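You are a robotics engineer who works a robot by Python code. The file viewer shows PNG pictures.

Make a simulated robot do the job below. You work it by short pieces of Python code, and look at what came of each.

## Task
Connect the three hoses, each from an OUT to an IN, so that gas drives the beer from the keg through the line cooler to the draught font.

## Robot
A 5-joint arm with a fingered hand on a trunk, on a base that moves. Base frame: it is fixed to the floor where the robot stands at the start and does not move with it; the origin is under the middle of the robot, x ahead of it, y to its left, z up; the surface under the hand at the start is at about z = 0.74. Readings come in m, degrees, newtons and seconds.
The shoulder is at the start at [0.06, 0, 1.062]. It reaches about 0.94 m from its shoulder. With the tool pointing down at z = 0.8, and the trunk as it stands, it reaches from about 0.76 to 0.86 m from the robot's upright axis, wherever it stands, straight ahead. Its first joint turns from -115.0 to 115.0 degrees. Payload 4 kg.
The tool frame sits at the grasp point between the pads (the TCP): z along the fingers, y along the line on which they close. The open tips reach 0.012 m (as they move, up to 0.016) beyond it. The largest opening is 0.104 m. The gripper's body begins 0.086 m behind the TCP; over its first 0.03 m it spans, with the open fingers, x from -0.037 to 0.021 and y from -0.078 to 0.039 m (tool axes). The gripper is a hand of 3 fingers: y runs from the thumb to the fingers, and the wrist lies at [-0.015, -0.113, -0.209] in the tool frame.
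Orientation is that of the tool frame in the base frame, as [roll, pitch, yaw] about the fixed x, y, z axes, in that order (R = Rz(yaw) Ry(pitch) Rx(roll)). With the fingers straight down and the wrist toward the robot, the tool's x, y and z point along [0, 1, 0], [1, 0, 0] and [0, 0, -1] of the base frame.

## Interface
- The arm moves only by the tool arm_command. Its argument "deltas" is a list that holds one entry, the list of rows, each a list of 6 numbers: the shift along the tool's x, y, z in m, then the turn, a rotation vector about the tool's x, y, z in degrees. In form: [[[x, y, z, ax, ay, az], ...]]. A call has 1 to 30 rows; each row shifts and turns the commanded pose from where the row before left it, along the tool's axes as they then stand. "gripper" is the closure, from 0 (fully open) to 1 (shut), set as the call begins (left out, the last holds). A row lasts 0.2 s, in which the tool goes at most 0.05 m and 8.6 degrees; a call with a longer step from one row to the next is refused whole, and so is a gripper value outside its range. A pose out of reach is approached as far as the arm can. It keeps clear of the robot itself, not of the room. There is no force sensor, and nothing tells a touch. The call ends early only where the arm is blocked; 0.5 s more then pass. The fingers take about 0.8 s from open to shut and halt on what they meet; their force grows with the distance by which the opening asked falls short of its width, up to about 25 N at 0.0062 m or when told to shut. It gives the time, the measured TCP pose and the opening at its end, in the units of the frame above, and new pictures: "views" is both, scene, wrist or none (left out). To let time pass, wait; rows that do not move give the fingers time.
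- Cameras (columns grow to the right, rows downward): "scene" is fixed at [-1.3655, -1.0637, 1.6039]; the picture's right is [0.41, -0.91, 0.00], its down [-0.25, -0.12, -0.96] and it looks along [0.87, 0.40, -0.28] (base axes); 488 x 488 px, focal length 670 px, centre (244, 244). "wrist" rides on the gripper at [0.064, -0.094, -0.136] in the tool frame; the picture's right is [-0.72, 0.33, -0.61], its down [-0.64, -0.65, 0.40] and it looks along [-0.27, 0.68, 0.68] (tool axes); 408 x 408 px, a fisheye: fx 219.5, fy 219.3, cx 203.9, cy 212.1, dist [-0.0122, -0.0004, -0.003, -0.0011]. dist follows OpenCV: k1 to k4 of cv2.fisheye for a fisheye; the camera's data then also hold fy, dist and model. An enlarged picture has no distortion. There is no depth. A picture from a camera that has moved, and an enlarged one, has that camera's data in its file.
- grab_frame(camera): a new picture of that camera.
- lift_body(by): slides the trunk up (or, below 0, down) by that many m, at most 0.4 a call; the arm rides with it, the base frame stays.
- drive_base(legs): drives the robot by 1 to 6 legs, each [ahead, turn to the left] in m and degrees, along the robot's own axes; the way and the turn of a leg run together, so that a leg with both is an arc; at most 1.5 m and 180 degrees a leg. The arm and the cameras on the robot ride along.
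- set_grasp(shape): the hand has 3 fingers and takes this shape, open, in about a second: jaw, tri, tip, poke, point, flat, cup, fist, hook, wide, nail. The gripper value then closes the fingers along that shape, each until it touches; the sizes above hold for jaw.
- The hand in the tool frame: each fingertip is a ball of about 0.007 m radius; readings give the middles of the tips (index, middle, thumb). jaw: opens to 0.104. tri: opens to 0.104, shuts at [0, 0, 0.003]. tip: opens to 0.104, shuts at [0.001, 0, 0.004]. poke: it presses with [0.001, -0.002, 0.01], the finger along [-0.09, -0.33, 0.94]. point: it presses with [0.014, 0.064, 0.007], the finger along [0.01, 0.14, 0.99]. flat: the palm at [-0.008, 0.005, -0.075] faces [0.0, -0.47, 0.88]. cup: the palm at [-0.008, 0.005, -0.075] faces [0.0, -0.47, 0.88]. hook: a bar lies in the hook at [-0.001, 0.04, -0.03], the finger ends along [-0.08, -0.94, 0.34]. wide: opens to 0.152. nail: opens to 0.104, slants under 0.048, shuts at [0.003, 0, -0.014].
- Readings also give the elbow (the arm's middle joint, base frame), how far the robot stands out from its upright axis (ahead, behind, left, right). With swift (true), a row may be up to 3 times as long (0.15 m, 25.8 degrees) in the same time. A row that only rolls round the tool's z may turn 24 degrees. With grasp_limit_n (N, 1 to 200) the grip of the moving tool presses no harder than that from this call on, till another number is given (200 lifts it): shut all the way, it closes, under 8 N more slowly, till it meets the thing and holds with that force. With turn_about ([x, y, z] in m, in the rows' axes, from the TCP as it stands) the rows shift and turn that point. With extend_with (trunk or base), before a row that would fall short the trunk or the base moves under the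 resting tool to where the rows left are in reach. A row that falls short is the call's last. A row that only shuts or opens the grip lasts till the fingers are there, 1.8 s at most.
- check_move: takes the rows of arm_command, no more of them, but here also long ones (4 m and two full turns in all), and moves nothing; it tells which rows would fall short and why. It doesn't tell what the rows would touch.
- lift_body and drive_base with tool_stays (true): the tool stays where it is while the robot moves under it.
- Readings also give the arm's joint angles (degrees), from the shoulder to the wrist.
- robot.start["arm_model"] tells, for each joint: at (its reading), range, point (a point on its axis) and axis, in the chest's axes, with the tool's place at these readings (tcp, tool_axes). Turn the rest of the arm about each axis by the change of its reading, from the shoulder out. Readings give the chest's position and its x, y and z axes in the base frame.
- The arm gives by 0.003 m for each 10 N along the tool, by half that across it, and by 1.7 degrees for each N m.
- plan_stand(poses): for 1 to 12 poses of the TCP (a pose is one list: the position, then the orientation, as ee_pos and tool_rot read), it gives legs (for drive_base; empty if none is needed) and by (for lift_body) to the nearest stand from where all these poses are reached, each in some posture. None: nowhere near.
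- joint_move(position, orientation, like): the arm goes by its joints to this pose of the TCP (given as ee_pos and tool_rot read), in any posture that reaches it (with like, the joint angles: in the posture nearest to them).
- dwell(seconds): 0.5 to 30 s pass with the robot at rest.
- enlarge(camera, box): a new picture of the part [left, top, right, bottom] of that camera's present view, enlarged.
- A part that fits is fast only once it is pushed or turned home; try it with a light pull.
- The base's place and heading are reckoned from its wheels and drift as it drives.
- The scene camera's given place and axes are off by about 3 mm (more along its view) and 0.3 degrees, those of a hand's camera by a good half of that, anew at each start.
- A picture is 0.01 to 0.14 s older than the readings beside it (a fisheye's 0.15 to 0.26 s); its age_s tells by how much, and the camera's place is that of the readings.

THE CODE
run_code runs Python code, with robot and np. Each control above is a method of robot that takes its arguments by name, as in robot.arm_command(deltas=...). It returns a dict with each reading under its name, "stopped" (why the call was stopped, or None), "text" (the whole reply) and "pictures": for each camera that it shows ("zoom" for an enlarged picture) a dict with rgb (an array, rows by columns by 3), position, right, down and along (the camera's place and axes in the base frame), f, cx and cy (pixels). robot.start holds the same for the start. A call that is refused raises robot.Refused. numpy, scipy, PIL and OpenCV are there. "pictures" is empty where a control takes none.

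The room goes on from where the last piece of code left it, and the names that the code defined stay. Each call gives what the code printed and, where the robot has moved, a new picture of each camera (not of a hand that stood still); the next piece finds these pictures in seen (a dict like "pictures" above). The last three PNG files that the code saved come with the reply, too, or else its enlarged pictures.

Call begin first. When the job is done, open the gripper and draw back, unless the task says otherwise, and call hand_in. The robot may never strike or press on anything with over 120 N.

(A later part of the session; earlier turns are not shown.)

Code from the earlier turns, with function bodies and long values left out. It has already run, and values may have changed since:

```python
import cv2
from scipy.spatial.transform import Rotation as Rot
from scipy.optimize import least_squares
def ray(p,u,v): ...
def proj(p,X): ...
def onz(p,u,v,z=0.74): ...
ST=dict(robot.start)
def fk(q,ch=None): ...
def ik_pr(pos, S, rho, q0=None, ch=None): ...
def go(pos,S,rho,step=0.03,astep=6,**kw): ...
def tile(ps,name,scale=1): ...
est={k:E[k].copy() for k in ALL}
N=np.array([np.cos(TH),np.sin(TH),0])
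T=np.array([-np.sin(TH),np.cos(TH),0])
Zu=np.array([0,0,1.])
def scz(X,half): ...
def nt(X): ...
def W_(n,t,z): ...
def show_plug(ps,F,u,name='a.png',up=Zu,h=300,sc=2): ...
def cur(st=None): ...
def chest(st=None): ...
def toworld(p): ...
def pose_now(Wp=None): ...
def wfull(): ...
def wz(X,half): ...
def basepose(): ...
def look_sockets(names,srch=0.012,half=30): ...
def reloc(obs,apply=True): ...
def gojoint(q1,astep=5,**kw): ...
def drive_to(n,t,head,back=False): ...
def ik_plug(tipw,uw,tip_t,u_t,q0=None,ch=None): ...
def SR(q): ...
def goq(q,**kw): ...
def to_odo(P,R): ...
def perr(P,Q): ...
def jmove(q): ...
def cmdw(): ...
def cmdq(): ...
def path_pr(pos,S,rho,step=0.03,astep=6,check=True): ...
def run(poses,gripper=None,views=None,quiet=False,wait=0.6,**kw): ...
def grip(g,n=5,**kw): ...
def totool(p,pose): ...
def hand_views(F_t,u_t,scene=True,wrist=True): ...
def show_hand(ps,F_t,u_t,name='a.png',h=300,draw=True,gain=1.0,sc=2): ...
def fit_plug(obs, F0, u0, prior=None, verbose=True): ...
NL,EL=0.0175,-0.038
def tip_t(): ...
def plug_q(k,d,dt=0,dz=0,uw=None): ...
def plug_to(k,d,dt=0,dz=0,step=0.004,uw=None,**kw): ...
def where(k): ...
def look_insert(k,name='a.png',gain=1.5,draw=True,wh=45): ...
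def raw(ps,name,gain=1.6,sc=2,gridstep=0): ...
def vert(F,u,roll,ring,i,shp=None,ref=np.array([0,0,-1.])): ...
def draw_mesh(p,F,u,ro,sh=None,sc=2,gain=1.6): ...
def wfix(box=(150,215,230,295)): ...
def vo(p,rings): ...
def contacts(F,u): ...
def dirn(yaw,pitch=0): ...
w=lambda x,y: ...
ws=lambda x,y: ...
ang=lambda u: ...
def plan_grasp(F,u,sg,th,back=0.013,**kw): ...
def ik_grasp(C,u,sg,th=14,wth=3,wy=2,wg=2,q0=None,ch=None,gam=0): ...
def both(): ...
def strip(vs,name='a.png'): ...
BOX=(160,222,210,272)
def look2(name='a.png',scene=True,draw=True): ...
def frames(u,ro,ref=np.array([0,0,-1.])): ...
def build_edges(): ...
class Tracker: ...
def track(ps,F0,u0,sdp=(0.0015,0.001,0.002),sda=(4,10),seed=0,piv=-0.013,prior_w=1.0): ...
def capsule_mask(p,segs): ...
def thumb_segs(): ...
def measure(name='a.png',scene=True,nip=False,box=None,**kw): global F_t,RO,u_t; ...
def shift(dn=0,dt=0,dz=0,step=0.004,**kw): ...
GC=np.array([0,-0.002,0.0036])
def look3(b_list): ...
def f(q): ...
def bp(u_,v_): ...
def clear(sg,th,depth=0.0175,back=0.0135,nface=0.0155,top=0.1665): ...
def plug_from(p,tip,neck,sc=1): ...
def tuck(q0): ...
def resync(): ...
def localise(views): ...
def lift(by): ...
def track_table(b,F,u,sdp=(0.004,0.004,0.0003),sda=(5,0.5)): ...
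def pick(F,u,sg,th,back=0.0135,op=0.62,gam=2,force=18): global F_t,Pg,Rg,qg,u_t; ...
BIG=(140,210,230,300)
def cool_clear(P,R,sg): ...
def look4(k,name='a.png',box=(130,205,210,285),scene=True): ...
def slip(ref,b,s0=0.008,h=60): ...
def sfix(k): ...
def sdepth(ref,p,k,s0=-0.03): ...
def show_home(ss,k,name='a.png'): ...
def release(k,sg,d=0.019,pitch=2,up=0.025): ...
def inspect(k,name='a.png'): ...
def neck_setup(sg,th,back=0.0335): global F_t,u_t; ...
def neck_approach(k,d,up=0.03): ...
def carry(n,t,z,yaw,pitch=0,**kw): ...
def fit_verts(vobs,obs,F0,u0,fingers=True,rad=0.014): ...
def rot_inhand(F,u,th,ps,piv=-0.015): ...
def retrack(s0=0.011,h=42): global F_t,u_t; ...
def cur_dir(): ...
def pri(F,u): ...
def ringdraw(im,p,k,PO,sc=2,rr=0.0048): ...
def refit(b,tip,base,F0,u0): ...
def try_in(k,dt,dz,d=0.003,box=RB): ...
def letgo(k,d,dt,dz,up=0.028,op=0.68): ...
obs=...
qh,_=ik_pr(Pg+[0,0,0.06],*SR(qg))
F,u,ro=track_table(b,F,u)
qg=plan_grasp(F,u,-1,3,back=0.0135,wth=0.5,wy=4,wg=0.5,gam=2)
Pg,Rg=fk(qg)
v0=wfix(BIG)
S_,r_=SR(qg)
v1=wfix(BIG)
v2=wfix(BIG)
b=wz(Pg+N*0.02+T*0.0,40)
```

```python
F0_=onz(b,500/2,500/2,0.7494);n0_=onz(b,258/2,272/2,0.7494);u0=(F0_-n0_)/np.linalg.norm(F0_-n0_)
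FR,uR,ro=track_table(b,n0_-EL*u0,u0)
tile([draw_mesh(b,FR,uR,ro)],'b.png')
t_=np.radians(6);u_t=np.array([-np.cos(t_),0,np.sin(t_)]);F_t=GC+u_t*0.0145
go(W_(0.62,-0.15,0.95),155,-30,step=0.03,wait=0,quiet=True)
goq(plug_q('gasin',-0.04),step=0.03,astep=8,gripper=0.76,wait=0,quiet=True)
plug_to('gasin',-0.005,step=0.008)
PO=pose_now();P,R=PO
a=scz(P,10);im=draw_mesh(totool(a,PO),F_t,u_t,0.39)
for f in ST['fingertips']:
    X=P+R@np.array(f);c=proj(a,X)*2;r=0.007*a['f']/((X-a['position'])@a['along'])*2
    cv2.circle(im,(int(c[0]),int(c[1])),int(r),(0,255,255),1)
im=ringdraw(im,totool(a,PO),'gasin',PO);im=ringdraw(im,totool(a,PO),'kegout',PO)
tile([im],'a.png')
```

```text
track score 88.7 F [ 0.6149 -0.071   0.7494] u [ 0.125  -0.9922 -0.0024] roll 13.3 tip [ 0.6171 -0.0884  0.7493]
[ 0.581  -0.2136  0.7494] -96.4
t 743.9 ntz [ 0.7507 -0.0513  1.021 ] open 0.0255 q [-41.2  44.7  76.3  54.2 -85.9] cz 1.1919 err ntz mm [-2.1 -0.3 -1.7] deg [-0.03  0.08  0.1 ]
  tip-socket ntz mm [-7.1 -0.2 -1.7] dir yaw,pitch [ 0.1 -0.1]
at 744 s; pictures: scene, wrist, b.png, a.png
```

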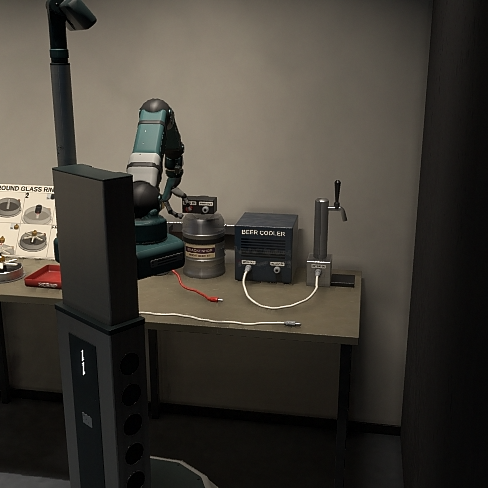

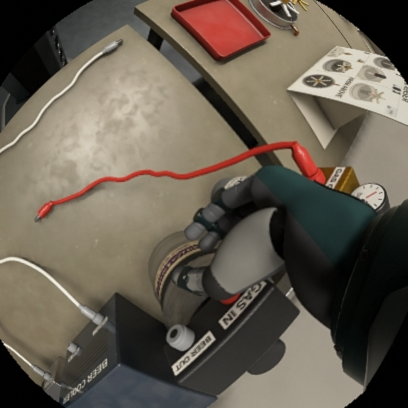

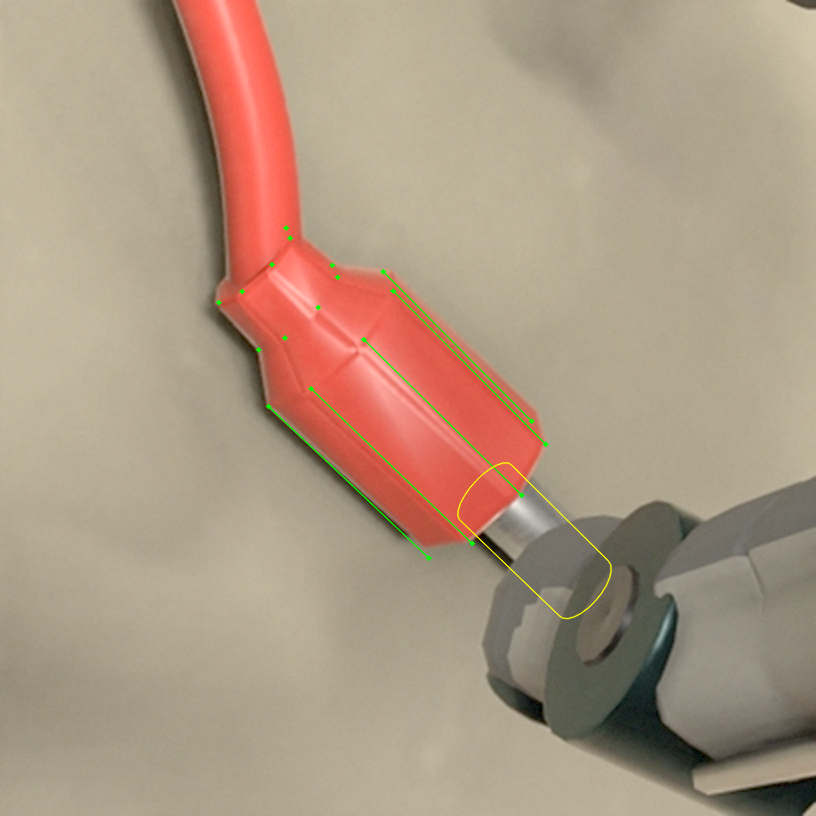

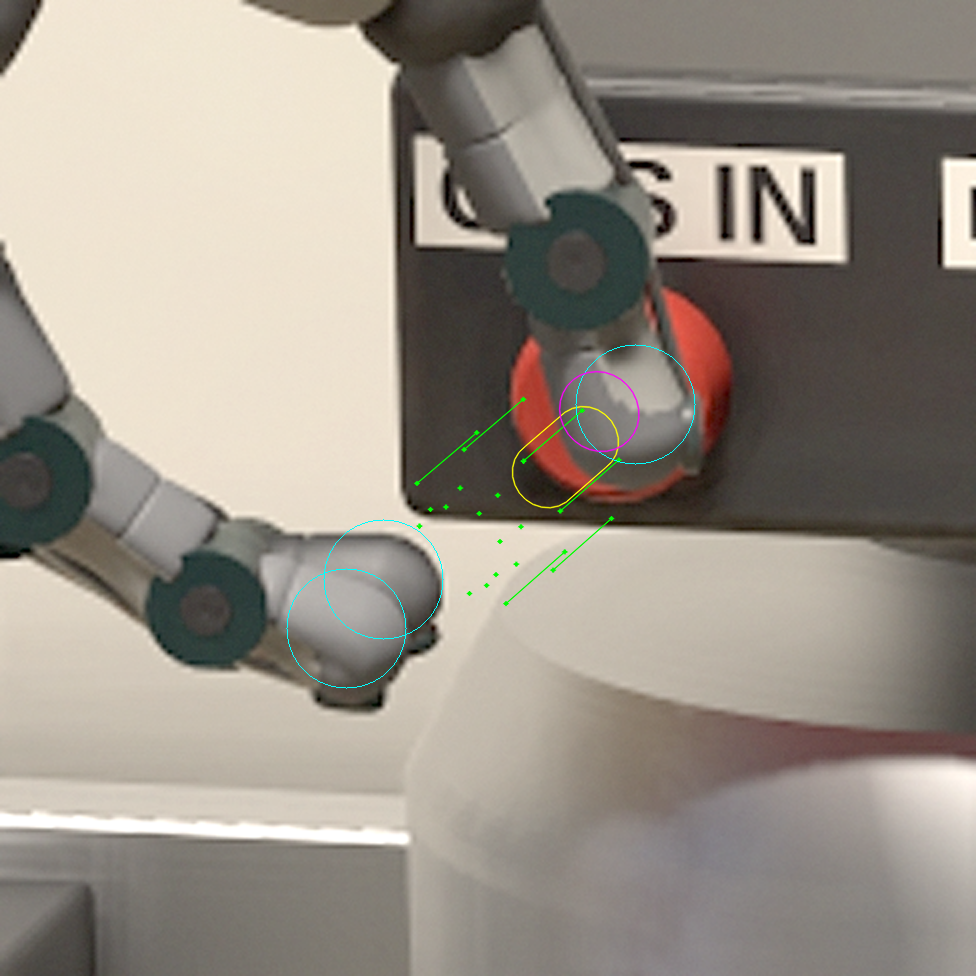

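```python
kb=wz(est['kegout'],20);PO=kb['pose']
im=cv2.resize(kb['rgb'],None,fx=2,fy=2,interpolation=cv2.INTER_CUBIC)
for rr in (0.0048,0.0103): im=ringdraw(im,totool(kb,PO),'kegout',PO,rr=rr)
tile([im],'c.png')
plug_to('gasin',-0.05,step=0.015,wait=0,quiet=True)
go(W_(0.60,-0.17,0.92),150,-25,step=0.03,astep=8,wait=0,quiet=True)
v=pick(FR,uR,-1,9,back=0.0145,op=0.64)
a,b=look2('b.png')
```

```text
tip-socket ntz mm [-50.3  -1.5  -1. ] dir yaw,pitch [ 0.2 -0. ]
[-19.1064  62.8208 124.0401 -46.7698 -14.1656] {'yawmis': -3.3, 'gamma': 2.0, 'theta': 8.9, 'ok': 1.0, 'e': 0.0} TCP [ 0.5845 -0.1988  0.7524] ball z [0.7473, 0.7502, 0.7489]
t 749.8 pos [0.6112, -0.0719, 0.7811] rot [178.1, 9.2, 98.5] open 0.0372 q [-19.   57.6 127.4 -44.8 -14.4] chest [0.1209, -0.0333, 1.1919] base [0.1198, -0.0313, -21.9] 
  err [-0.1404 -1.0911  0.4183] [-0.1599  0.0664  0.1366]
t 752.0 ntz [ 0.5848 -0.2     0.7571] open 0.0372 q [-19.1  61.8 124.6 -46.3 -14.4] cz 1.1919 err ntz mm [-0.  -0.5 -0.1] deg [-0.14  0.09  0.18]
t 753.1 ntz [ 0.5858 -0.1998  0.7527] open 0.0375 q [-19.1  62.5 124.  -46.3 -14.3] cz 1.1919 err ntz mm [ 0.9 -1.   1. ] deg [-0.05  0.12  0.06]
open 0.0141 [[0.009, 0.0123, 0.0045], [-0.0086, 0.012, 0.0044], [-0.0003, -0.0157, 0.0026]] 
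open 0.0118 [[0.009, 0.0123, 0.0045], [-0.0089, 0.0106, 0.0042], [-0.0003, -0.0157, 0.0026]] 
t 758.7 ntz [ 0.5848 -0.2012  0.7711] open 0.0115 q [-19.   59.2 126.2 -45.4 -14.5] cz 1.1919 err ntz mm [ 0.2 -1.9 -1.3] deg [-0.23  0.02  0.12]
[[0.009, 0.0123, 0.0045], [-0.0089, 0.0106, 0.0042], [-0.0009, -0.016, 0.0029]]
at 759 s; pictures: scene, wrist, c.png, a.png, b.png
```

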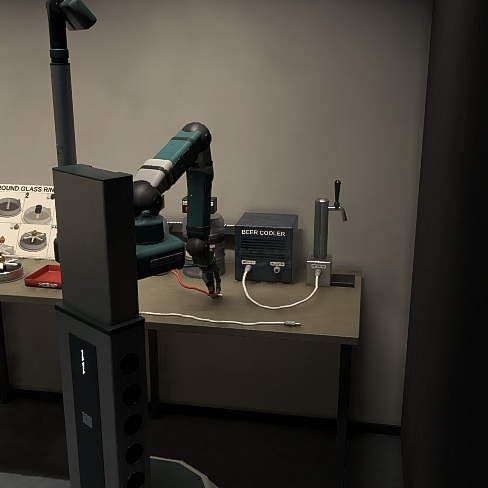

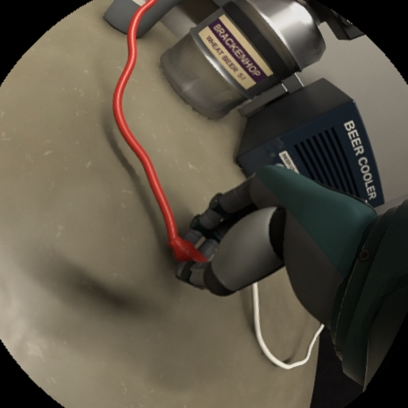

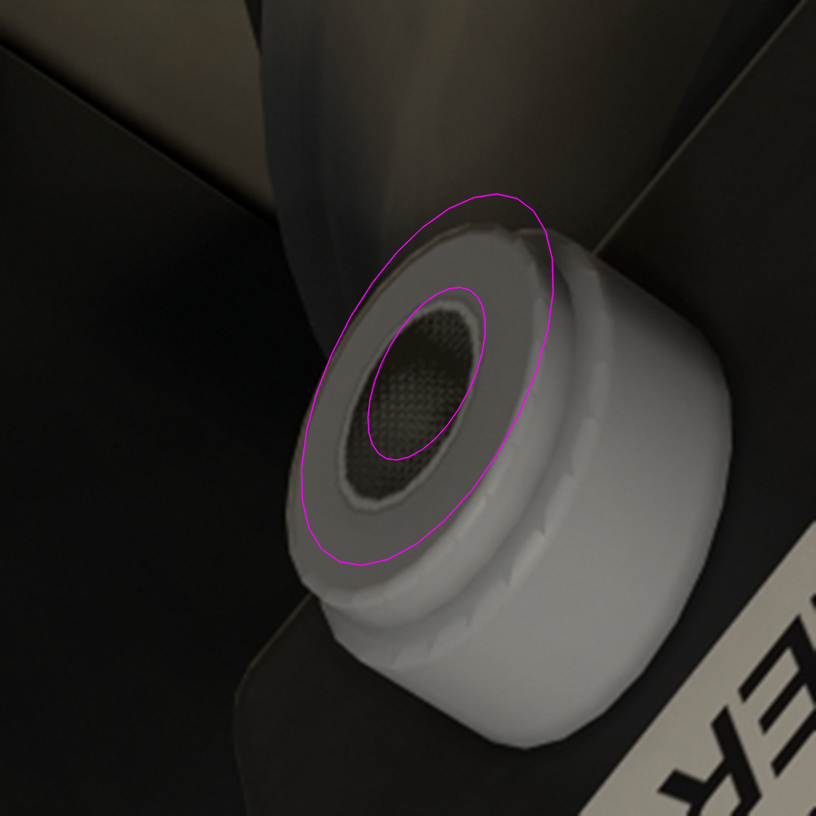

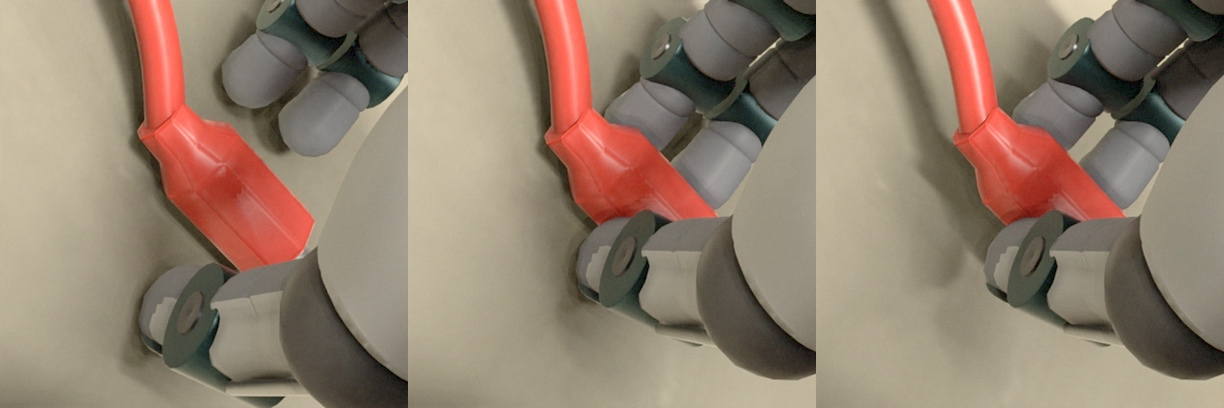

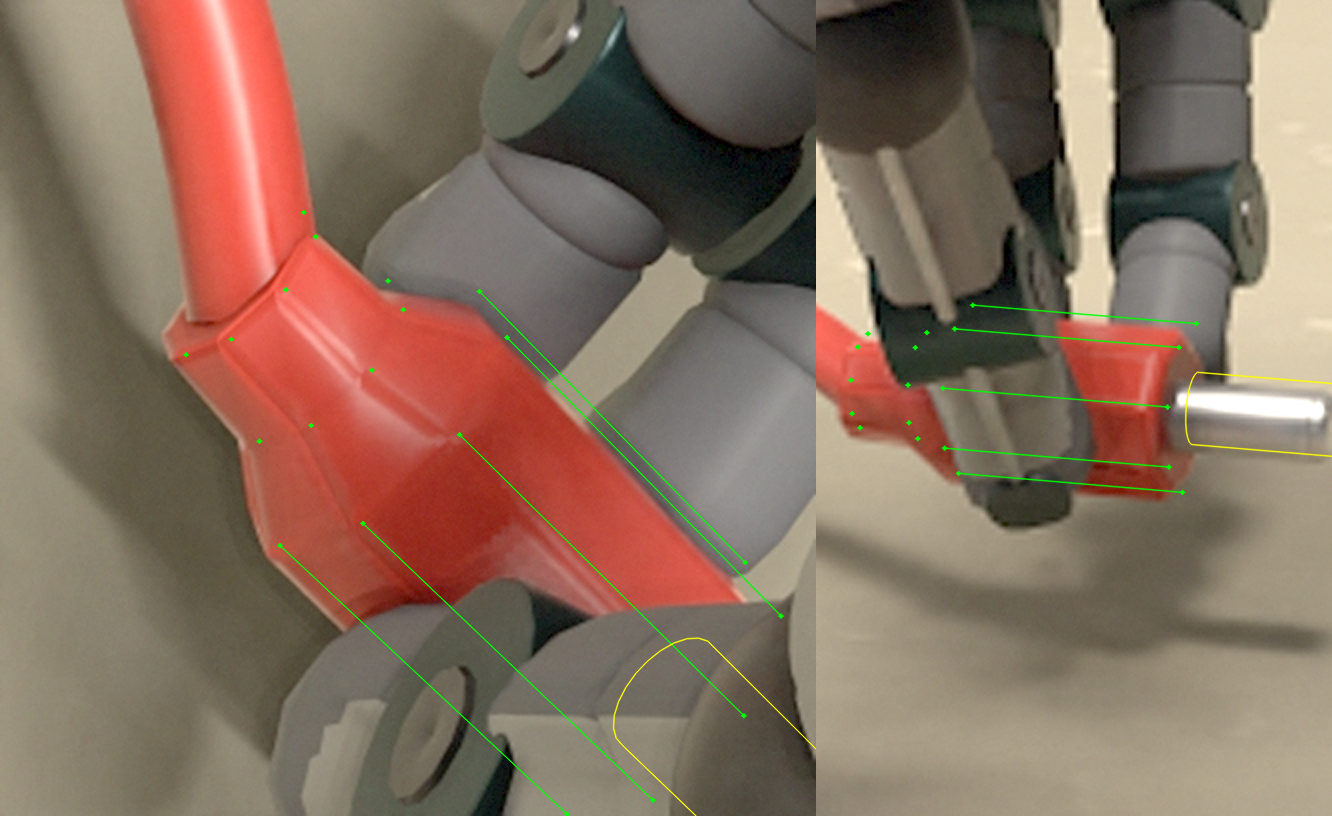

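```python
PO=pose_now();P,R=PO
b=wfix(BOX);a=totool(scz(P+R@(F_t-0.008*u_t),10),PO)
raw([b,a],'a.png',sc=2)
```

```text
at 759 s; pictures: a.png
```

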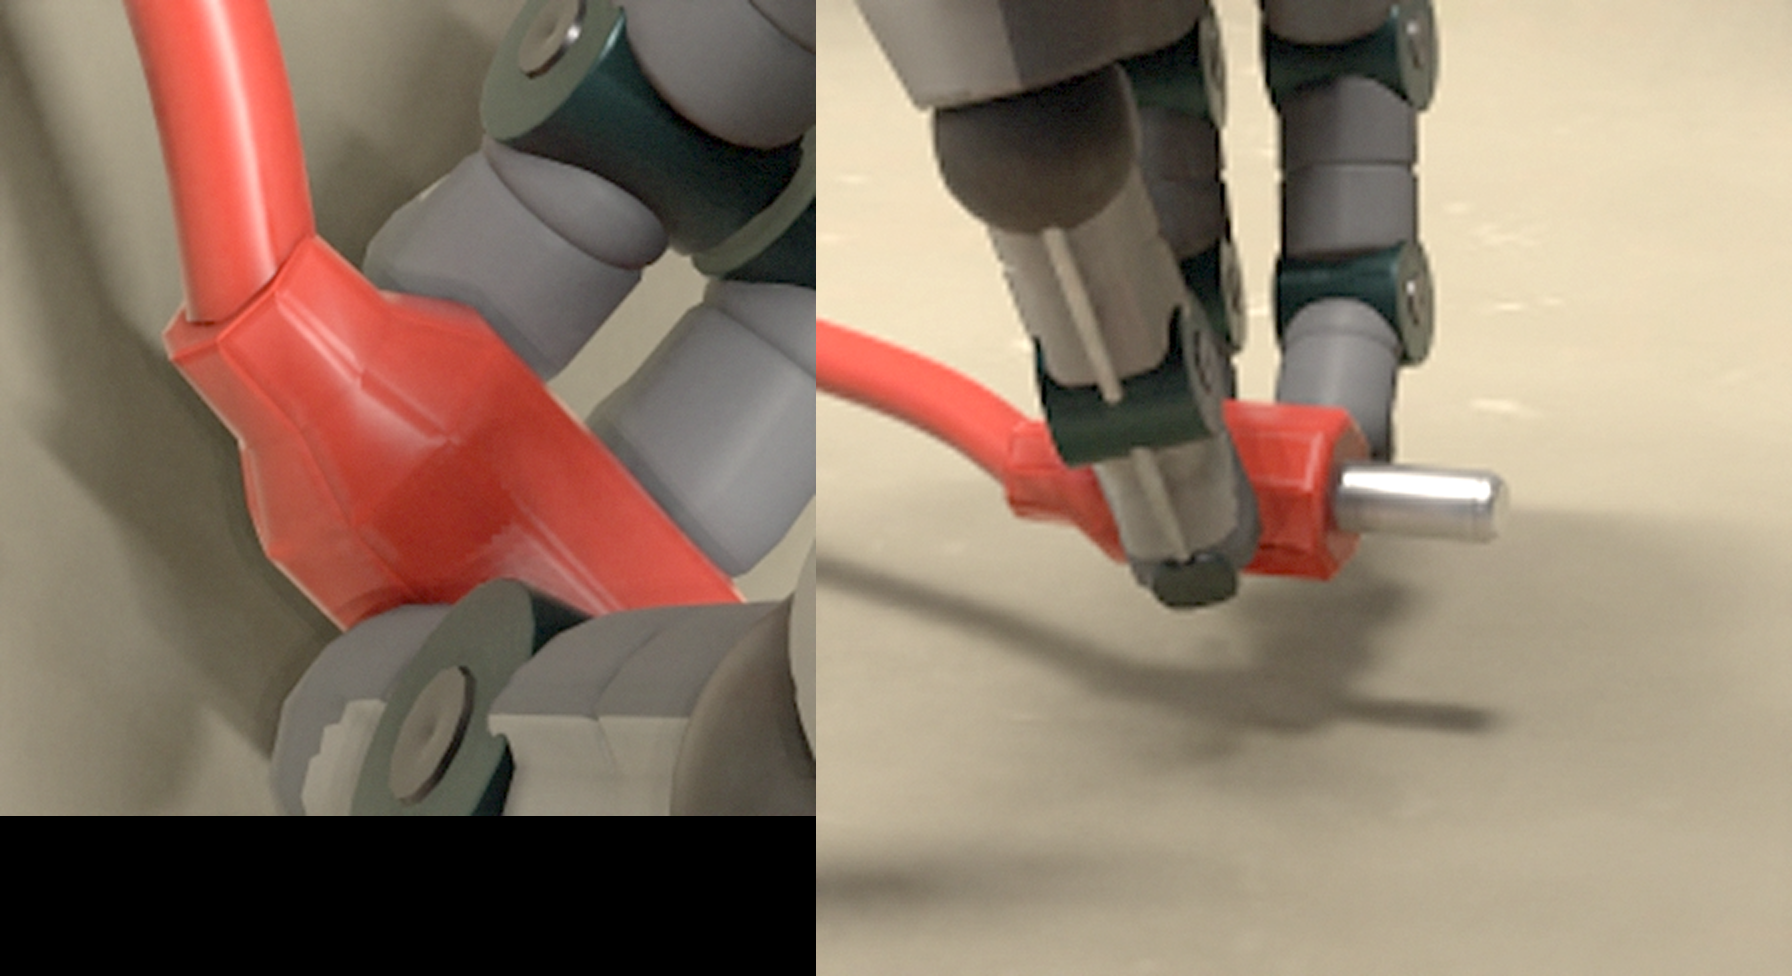

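```python
def fit2(b,rings,edges,a,spts,F0,u0,ft,sig_off=0.0008,rad=0.0137,verbose=True):
    # rings: list of 4 lists of 2x px (index i consecutive); edges: [(i,(x,y))] points on the body's long edge i; spts: [(xy,s,sigma)] in scene
    e1=np.cross(u0,[0.1,0.2,1]);e1/=np.linalg.norm(e1);e2=np.cross(u0,e1)
    def up(x):
        u=u0+x[3]*e1+x[4]*e2;return F0+x[:3],u/np.linalg.norm(u),x[5]
    V=[(ray(b,*w(*xy)),r,i) for r,l in enumerate(rings) for i,xy in enumerate(l) if xy]
    E=[(ray(b,*w(*xy)),i) for i,xy in edges];O=[(ray(a,*w(*xy)),s,sg) for xy,s,sg in spts]
    def rr(od,X):
        v=X-od[0];return v-od[1]*(v@od[1])
    def f(x,sgn):
        F,u,ro=up(x);r=[]
        for od,ring,i in V: r+=list(rr(od,vert(F,u,ro,ring,sgn*i))/0.00025)
        for od,i in E:
            n=np.cross(od[1],u);n/=np.linalg.norm(n);r.append((vert(F,u,ro,2,sgn*i)-od[0])@n/0.00012)
        for od,s,sg in O: r+=list(rr(od,F+s*u+x[6:9])/sg)
        d=[np.linalg.norm(np.cross(t-F,u)) for t in ft]
        r+=[((d[0]+d[1])/2-d[2])/0.0012,(d[0]-d[1])/0.001]
        return np.array(r+list(x[:3]/0.005)+list(x[3:5]/0.5)+list(x[6:9]/sig_off))
    c=sorted([(np.sum(f(np.array([0,0,0,0,0,r0,0,0,0]),sgn)**2),r0,sgn) for sgn in (1,-1) for r0 in np.arange(0,6.28,0.3)])
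    s,sgn=min([(least_squares(f,[0,0,0,0,0,r0,0,0,0],args=(sgn,),x_scale=[.001]*3+[.05]*3+[.001]*3,max_nfev=30),sgn) for _,r0,sgn in c[:2]],key=lambda t:t[0].cost)
    F,u,ro=up(s.x)
    print('cost',round(s.cost,1),'F',F,'u',u,'th,psi',np.round(np.degrees([np.arcsin(u[2]),np.arcsin(u[1])]),1),'roll',round(np.degrees(ro)%45,1),'tip',F+NL*u,'off',np.round(s.x[6:]*1000,1),'sd',np.round(np.sqrt(np.diag(np.linalg.inv(s.jac.T@s.jac)))[:5]*[1e3,1e3,1e3,57,57],1))
    return F,u,ro
ft=np.array(ST['fingertips'])
F_t,u_t,RO=fit2(b,[[(173,360),(220,341),(277,287),(314,236)],[(243,448),(302,435),(360,378),None],[(270,556),(355,528),(450,440),(500,340)]],[(0,(340,627)),(1,(425,598)),(2,(625,608)),(3,(745,600))],a,[((681,508),NL,.0003),((527,496),0,.0003),((199,468),EL,.0003)],F_t,u_t,ft)
contacts(F_t,u_t)
tile([draw_mesh(b,F_t,u_t,RO),draw_mesh(a,F_t,u_t,RO)],'a.png')
```

```text
cost 12.2 F [-0.0139 -0.0037  0.0055] u [-0.9885 -0.0207  0.1496] th,psi [ 8.6 -1.2] roll 19.0 tip [-0.0312 -0.004   0.0081] off [ 1.1 -0.5  0.3] sd [0.2 0.4 0.5 0.5 0.7]
index s -23.1 radial 15.7 [ 0.  15.5  2.5]
middle s -5.4 radial 14.2 [-0.4 14.2 -0.5]
thumb s -13.0 radial 12.6 [  0.2 -12.6  -0.7]
at 759 s; pictures: a.png
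```

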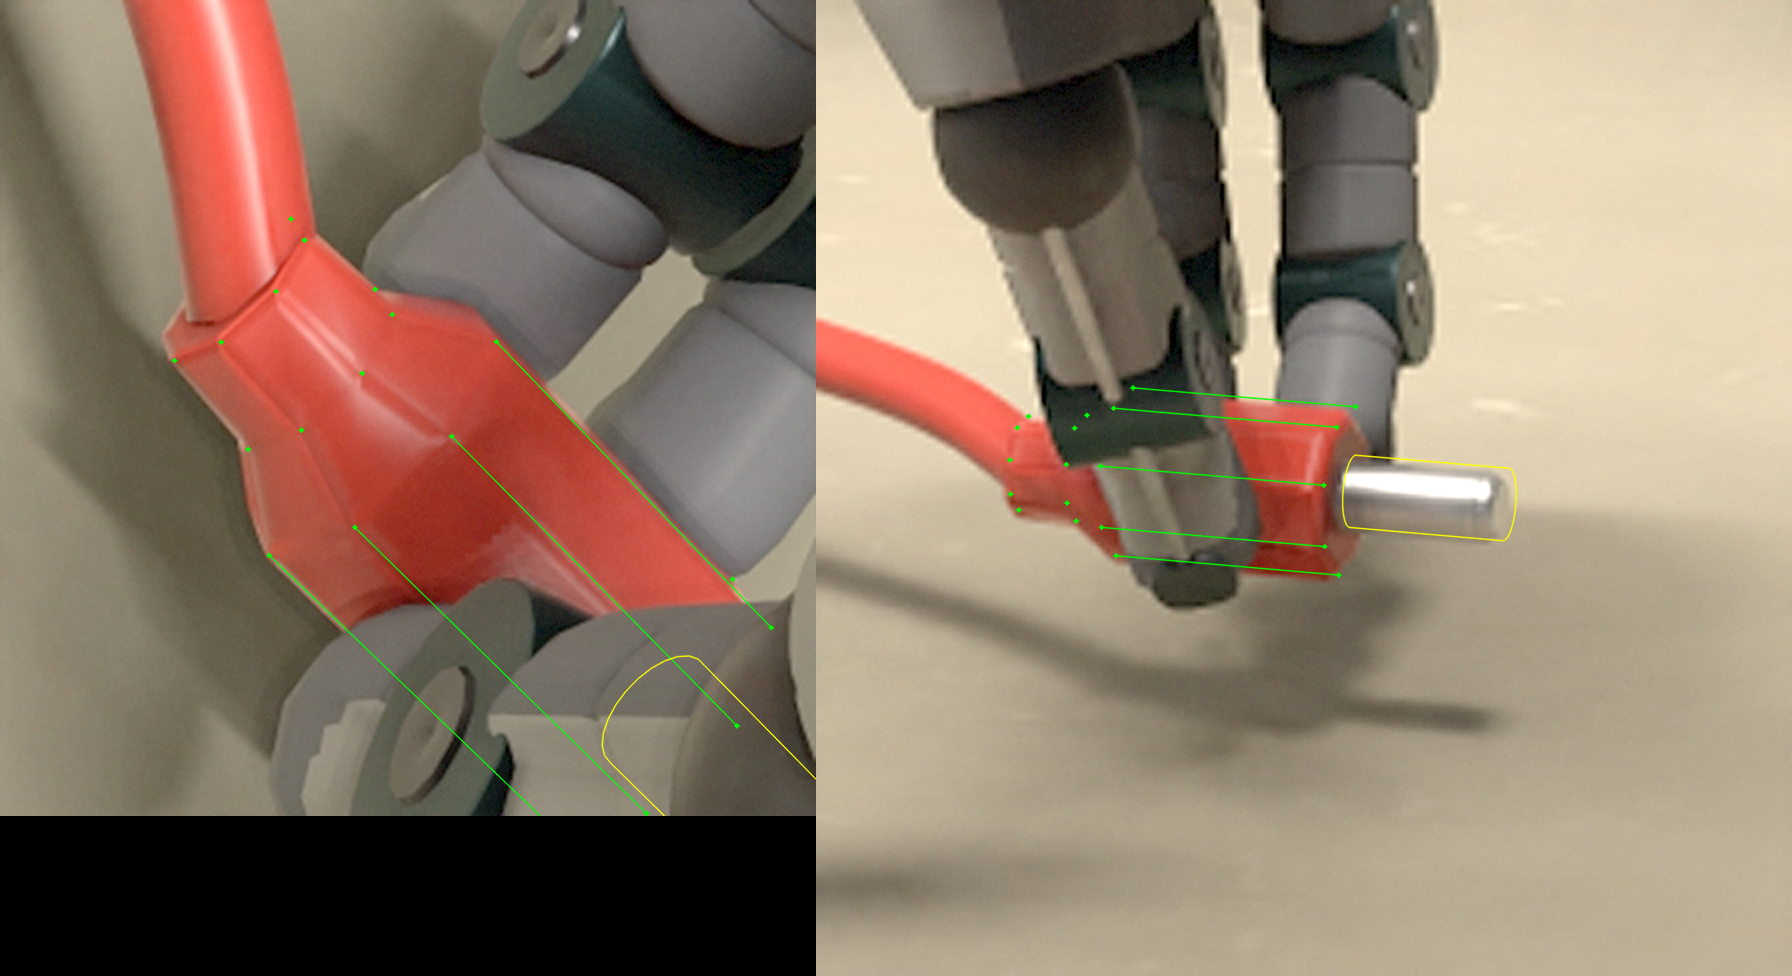

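```python
from scipy.ndimage import map_coordinates
def redness(p):
    x=cv2.GaussianBlur(p['rgb'].astype(np.float32),(0,0),0.7);return (x[...,0]-x[...,1])/(x[...,0]+x[...,1]+10)
def edge_at(I,c,n,L=28,thr=0.17):
    # from inside (-n) outward: last inside->outside crossing nearest to 0
    t=np.arange(-L,L,0.25);v=map_coordinates(I,[c[1]-0.5+t*n[1],c[0]-0.5+t*n[0]],order=1,mode='nearest')-thr
    i=np.where((v[:-1]>0)&(v[1:]<=0))[0]
    if len(i)==0: return np.nan
    i=i[np.argmin(np.abs(t[i]))];return t[i]+0.25*v[i]/(v[i]-v[i+1])
def make_ref(b,F,u,polys):
    I=redness(b);S_=[]
    for poly,sgn in polys:
        for A,B in zip(poly[:-1],poly[1:]):
            A=np.array(A)/2;B=np.array(B)/2;d=(B-A)/np.linalg.norm(B-A);n=sgn*np.array([-d[1],d[0]])
            for s in np.linspace(0.15,0.85,max(3,int(np.linalg.norm(B-A)/9))):
                c=A+(B-A)*s;e=edge_at(I,c,n,6)
                if np.isnan(e): continue
                c=c+e*n;o,dd=ray(b,*c)
                M=np.array([dd,-u]).T;l=np.linalg.lstsq(M,F-o,rcond=None)[0];S_.append((c,n,o+dd*l[0]))
    return dict(b=b,F=F.copy(),u=u.copy(),S=S_)
def retrack2(ref,box=None,b2=None,z0=None):
    global F_t,u_t
    b2=b2 or wfix(box or BOX);I=redness(b2);F0,u0=ref['F'],ref['u'];C=F0-0.014*u0
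    X=np.array([s[2] for s in ref['S']]);n=np.array([s[1] for s in ref['S']])
    def mv(z,X): return (X-C)@Rot.from_rotvec([0,z[0],z[1]]).as_matrix().T+C+z[2]*u0+np.array([0,z[3],z[4]])
    z=ref.get('z',np.zeros(5))
    for L in (26,10,5):
        c=np.array([proj(ref['b'],x) for x in mv(z,X)]);e=np.array([edge_at(I,ci,ni,L) for ci,ni in zip(c,n)]);ok=~np.isnan(e);tg=c[ok]+e[ok,None]*n[ok]
        def f(z):
            p=np.array([proj(ref['b'],x) for x in mv(z,X[ok])]);r=((p-tg)*n[ok]).sum(1)/0.8
            r=np.sign(r)*np.sqrt(2*(np.sqrt(1+r*r)-1))
            return np.concatenate([r,z/[0.15,0.02,0.001,0.0005,0.0005]])
        s=least_squares(f,z,x_scale=[.01,.01,.001,.001,.001],max_nfev=15);z=s.x
    ref['z']=z;F_t=mv(z,F0[None])[0];u_t=Rot.from_rotvec([0,z[0],z[1]]).as_matrix()@u0
    print('t',ST['t'],'retrack2 deg',np.round(np.degrees(z[:2]),1),'mm',np.round(z[2:]*1000,2),'n',ok.sum(),'/',len(ok),'cost',round(s.cost,1),'th',round(np.degrees(np.arcsin(u_t[2])),1),'tip',np.round(tip_t()*1000,1));return b2
REF2=make_ref(b,F_t,u_t,[([(173,360),(243,448),(250,510),(270,556),(340,627)],1),([(314,236),(385,293),(450,303),(482,315)],-1),([(490,325),(745,600)],-1)])
import time;t0=time.time();retrack2(REF2);print(time.time()-t0)
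go(W_(0.62,-0.18,0.93),155,-35,step=0.03,astep=8,wait=0,quiet=True)
goq(plug_q('gasin',-0.012,dt=-0.001),step=0.025,astep=8)
b=retrack2(REF2);where('gasin')
PO=pose_now();P,R=PO;a=totool(scz(est['gasin']-N*0.035,10),PO)
tile([draw_mesh(b,F_t,u_t,RO),ringdraw(draw_mesh(a,F_t,u_t,RO),a,'gasin',PO)],'a.png')
```

```text
t 758.7 retrack2 deg [ 0.2 -0.1] mm [-0.01  0.05  0.06] n 48 / 48 cost 1.2 th 8.8 tip [-31.2  -3.9   8.3]
2.623124122619629
t 764.0 ntz [ 0.7452 -0.0506  1.0202] open 0.011 q [-41.4  42.4  80.5  50.7 -88.1] cz 1.1919 err ntz mm [-1.   0.4 -0.9] deg [-0.01 -0.01 -0.05]
t 764.0 retrack2 deg [-2.7 -0.4] mm [ 0.79  0.02 -0.08] n 44 / 48 cost 13.2 th 5.9 tip [-32.2  -3.8   6.7]
  tip-socket ntz mm [-12.3   0.5   0.4] dir yaw,pitch [1.9 2.1]
at 764 s; pictures: scene, wrist, a.png
```

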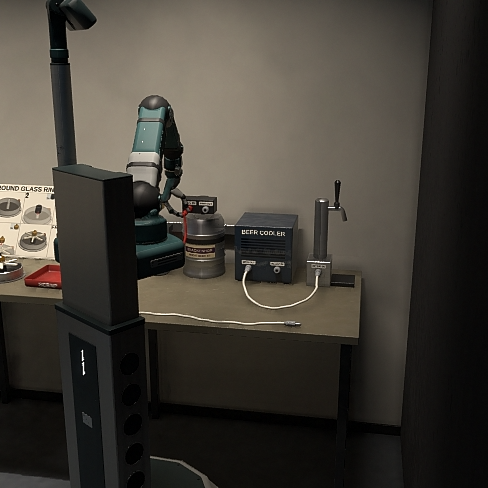

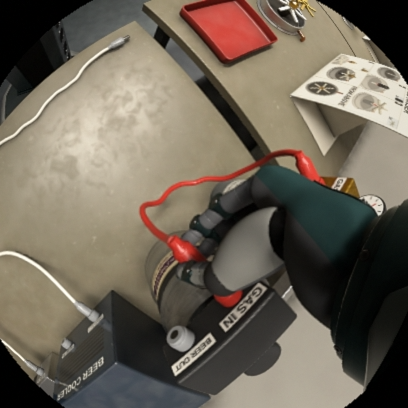

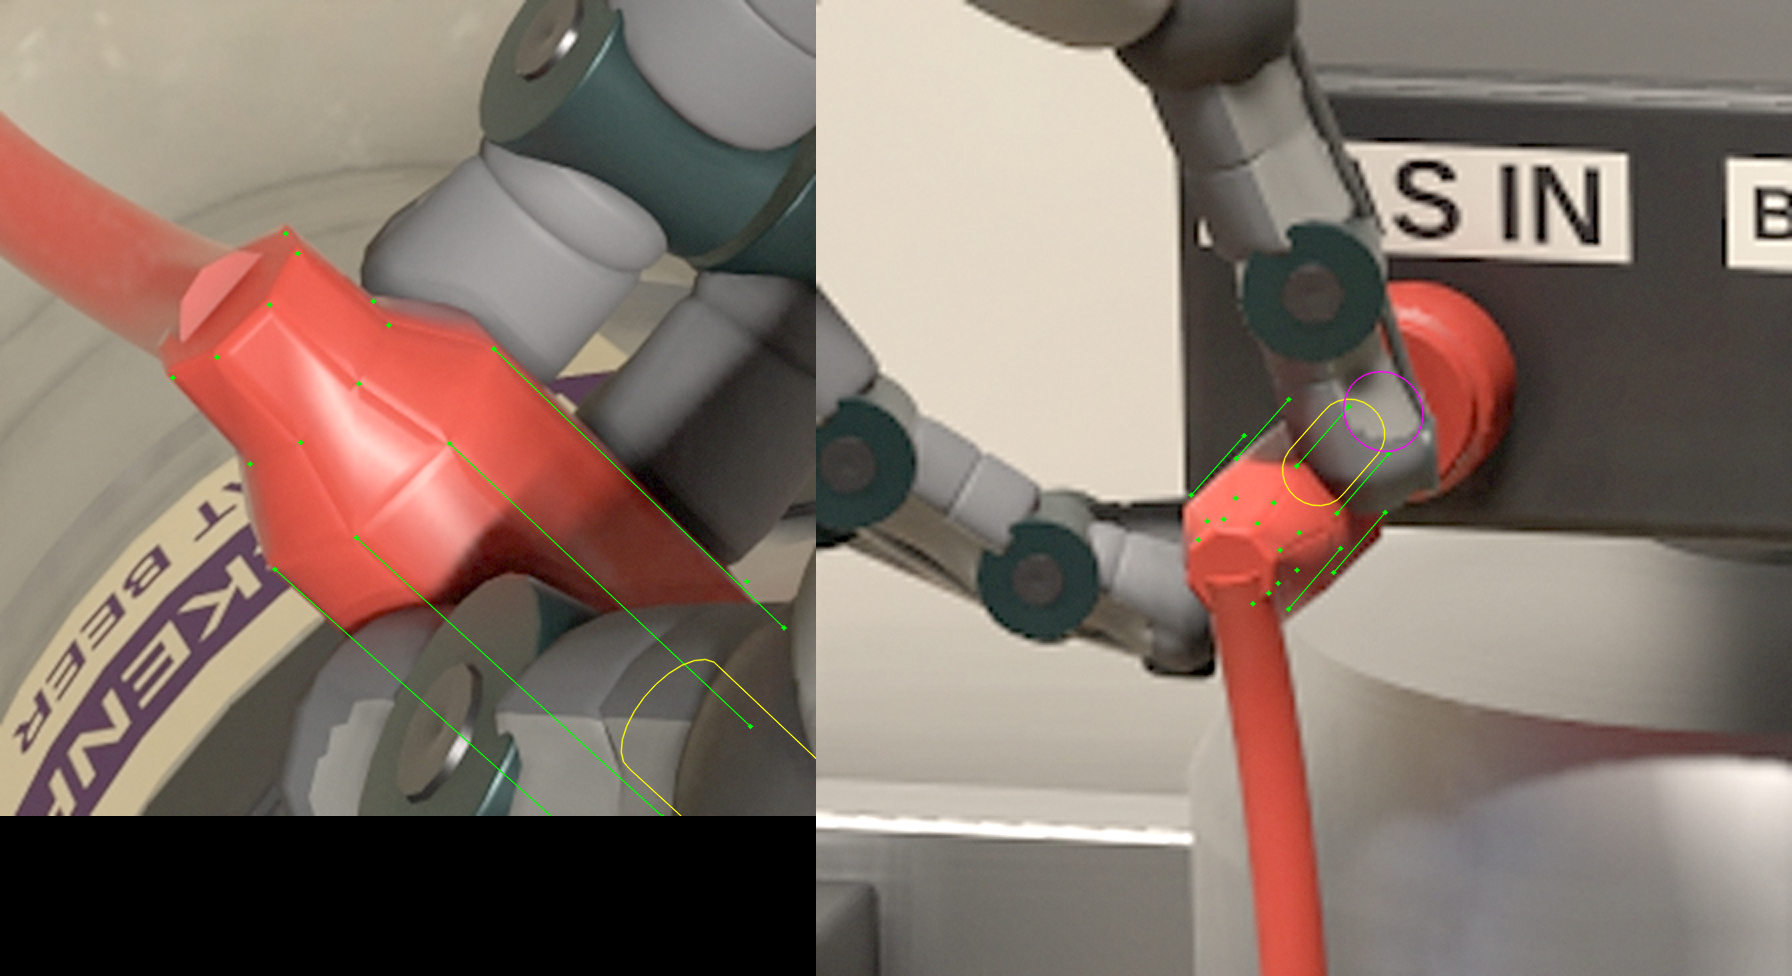

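```python
k='gasin'
def two(k,name='a.png'):
    b=wfix(BOX);PO=pose_now();a=totool(scz(est[k]-N*0.03,8),PO)
    return a,b,PO
def show2(a,b,PO,k): return [draw_mesh(b,F_t,u_t,RO),ringdraw(draw_mesh(a,F_t,u_t,RO),a,k,PO)[80:-80,130:-130]]
plug_to(k,-0.003,dt=0.0003,dz=0.0013,step=0.005)
a1,b1,P1=two(k)
plug_to(k,0.004,dt=0.0003,dz=0.0013,step=0.0035)
a2,b2,P2=two(k)
tile(show2(a1,b1,P1,k),'a.png');tile(show2(a2,b2,P2,k),'b.png');print(ST['fingertips'])
```

```text
t 765.5 ntz [ 0.753  -0.0489  1.022 ] open 0.011 q [-41.4  45.2  75.   55.3 -86.3] cz 1.1919 err ntz mm [-1.1  0.7 -0.5] deg [ 0.04 -0.16  0.04]
  tip-socket ntz mm [-4.1  1.   0.9] dir yaw,pitch [0.  0.2]
t 767.0 ntz [ 0.7608 -0.0501  1.0231] open 0.0115 q [-41.3  46.4  72.8  56.3 -86.3] cz 1.1919 err ntz mm [-0.8  0.3 -0. ] deg [ 0.06 -0.19  0.04]
  tip-socket ntz mm [3.2 0.6 1.4] dir yaw,pitch [0.  0.2]
[[0.0089, 0.0116, 0.004], [-0.0089, 0.0106, 0.0042], [0.0013, -0.0159, 0.003]]
at 767 s; pictures: scene, wrist, a.png, b.png
```

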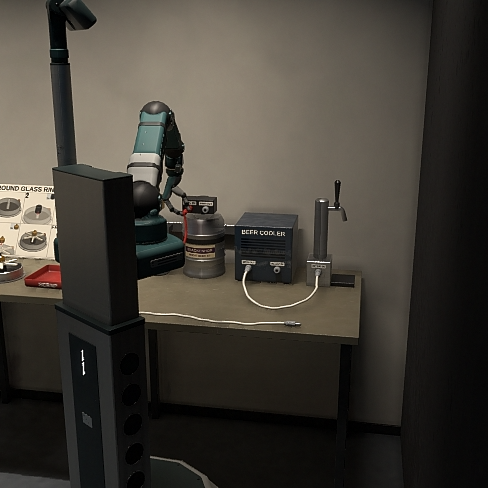

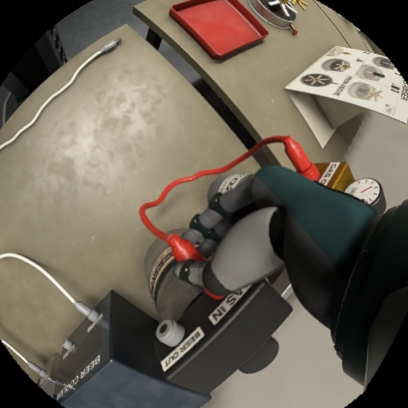

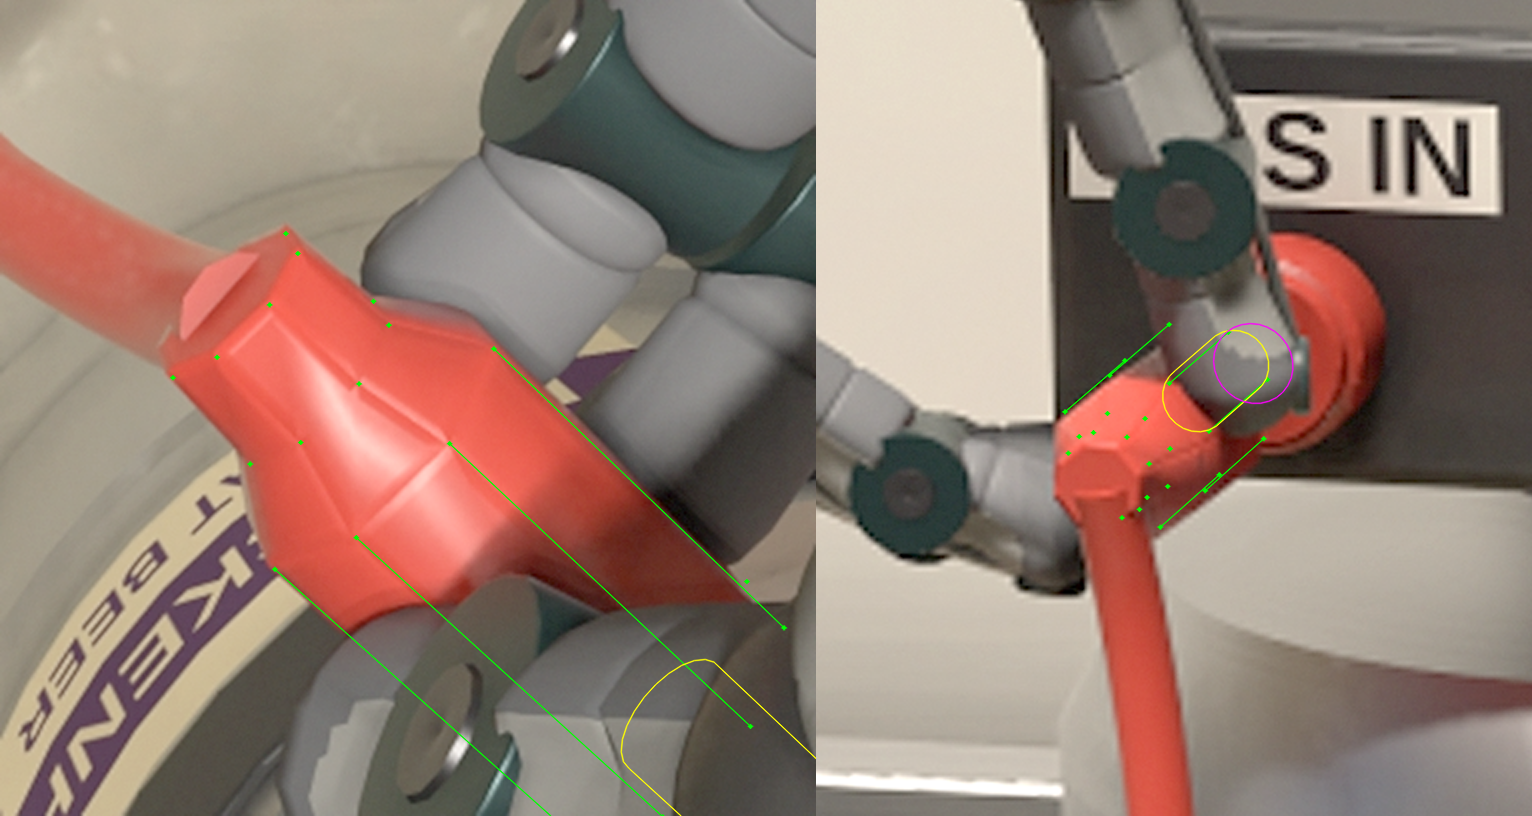

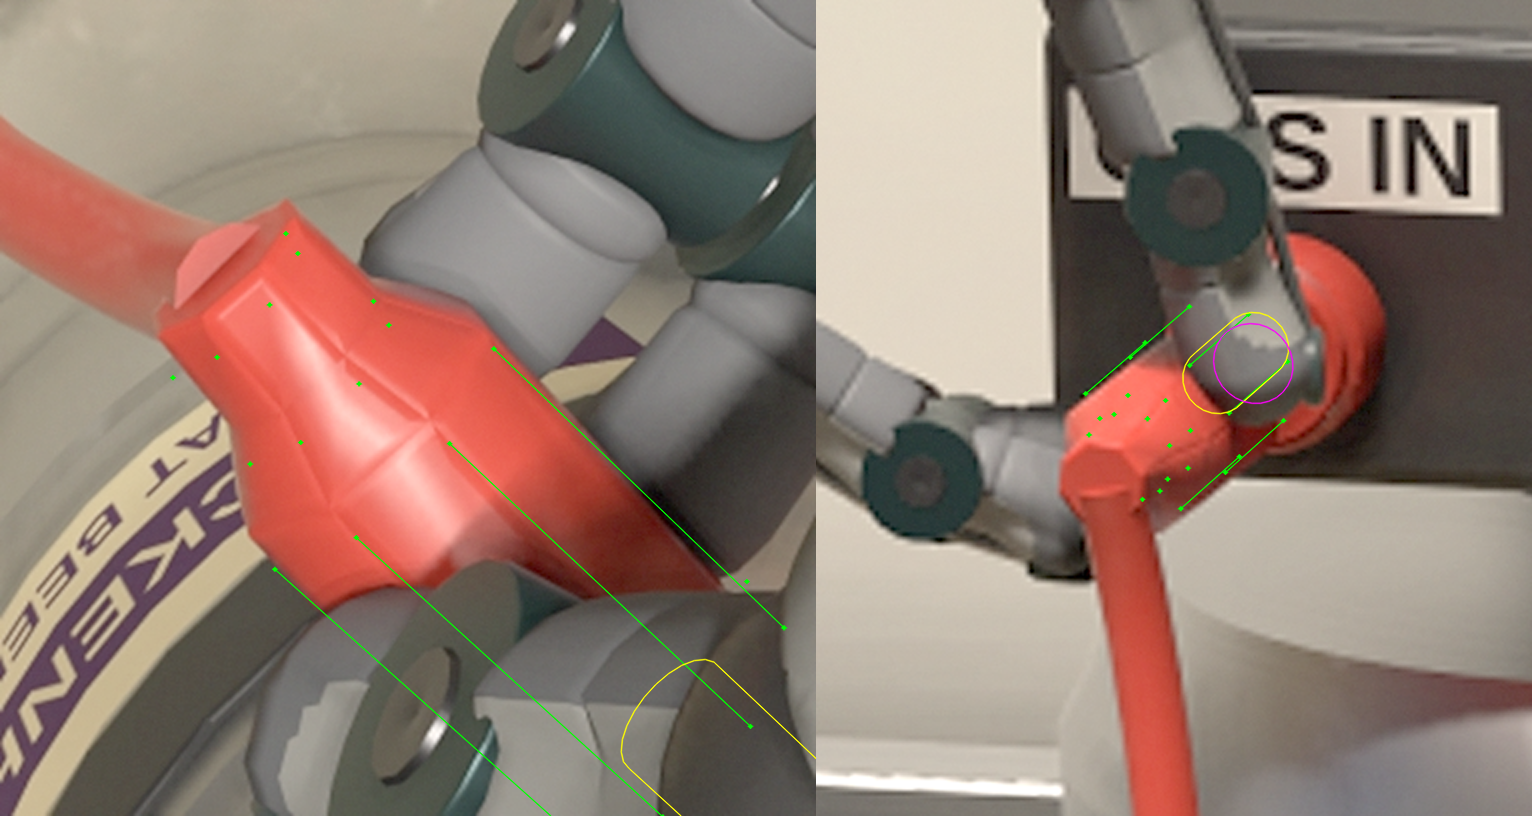

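```python
plug_to(k,-0.003,dt=0.0003,dz=0.0013,step=0.004,wait=0,quiet=True)
plug_to(k,-0.003,dt=-0.0017,dz=0.0014,step=0.002)
a1,b1,P1=two(k)
tile(show2(a1,b1,P1,k),'a.png');print(ST['fingertips'])
```

```text
tip-socket ntz mm [-3.8  1.3  1.2] dir yaw,pitch [0.1 0.2]
t 769.0 ntz [ 0.7545 -0.0501  1.0227] open 0.0112 q [-41.2  45.1  75.2  55.2 -86.5] cz 1.1919 err ntz mm [-0.8  0.7 -0.1] deg [ 0.04 -0.2   0.07]
  tip-socket ntz mm [-3.8 -1.   1.4] dir yaw,pitch [0.1 0.2]
[[0.0088, 0.0111, 0.0041], [-0.0089, 0.0106, 0.0042], [0.0002, -0.0158, 0.0034]]
at 769 s; pictures: scene, wrist, a.png
```

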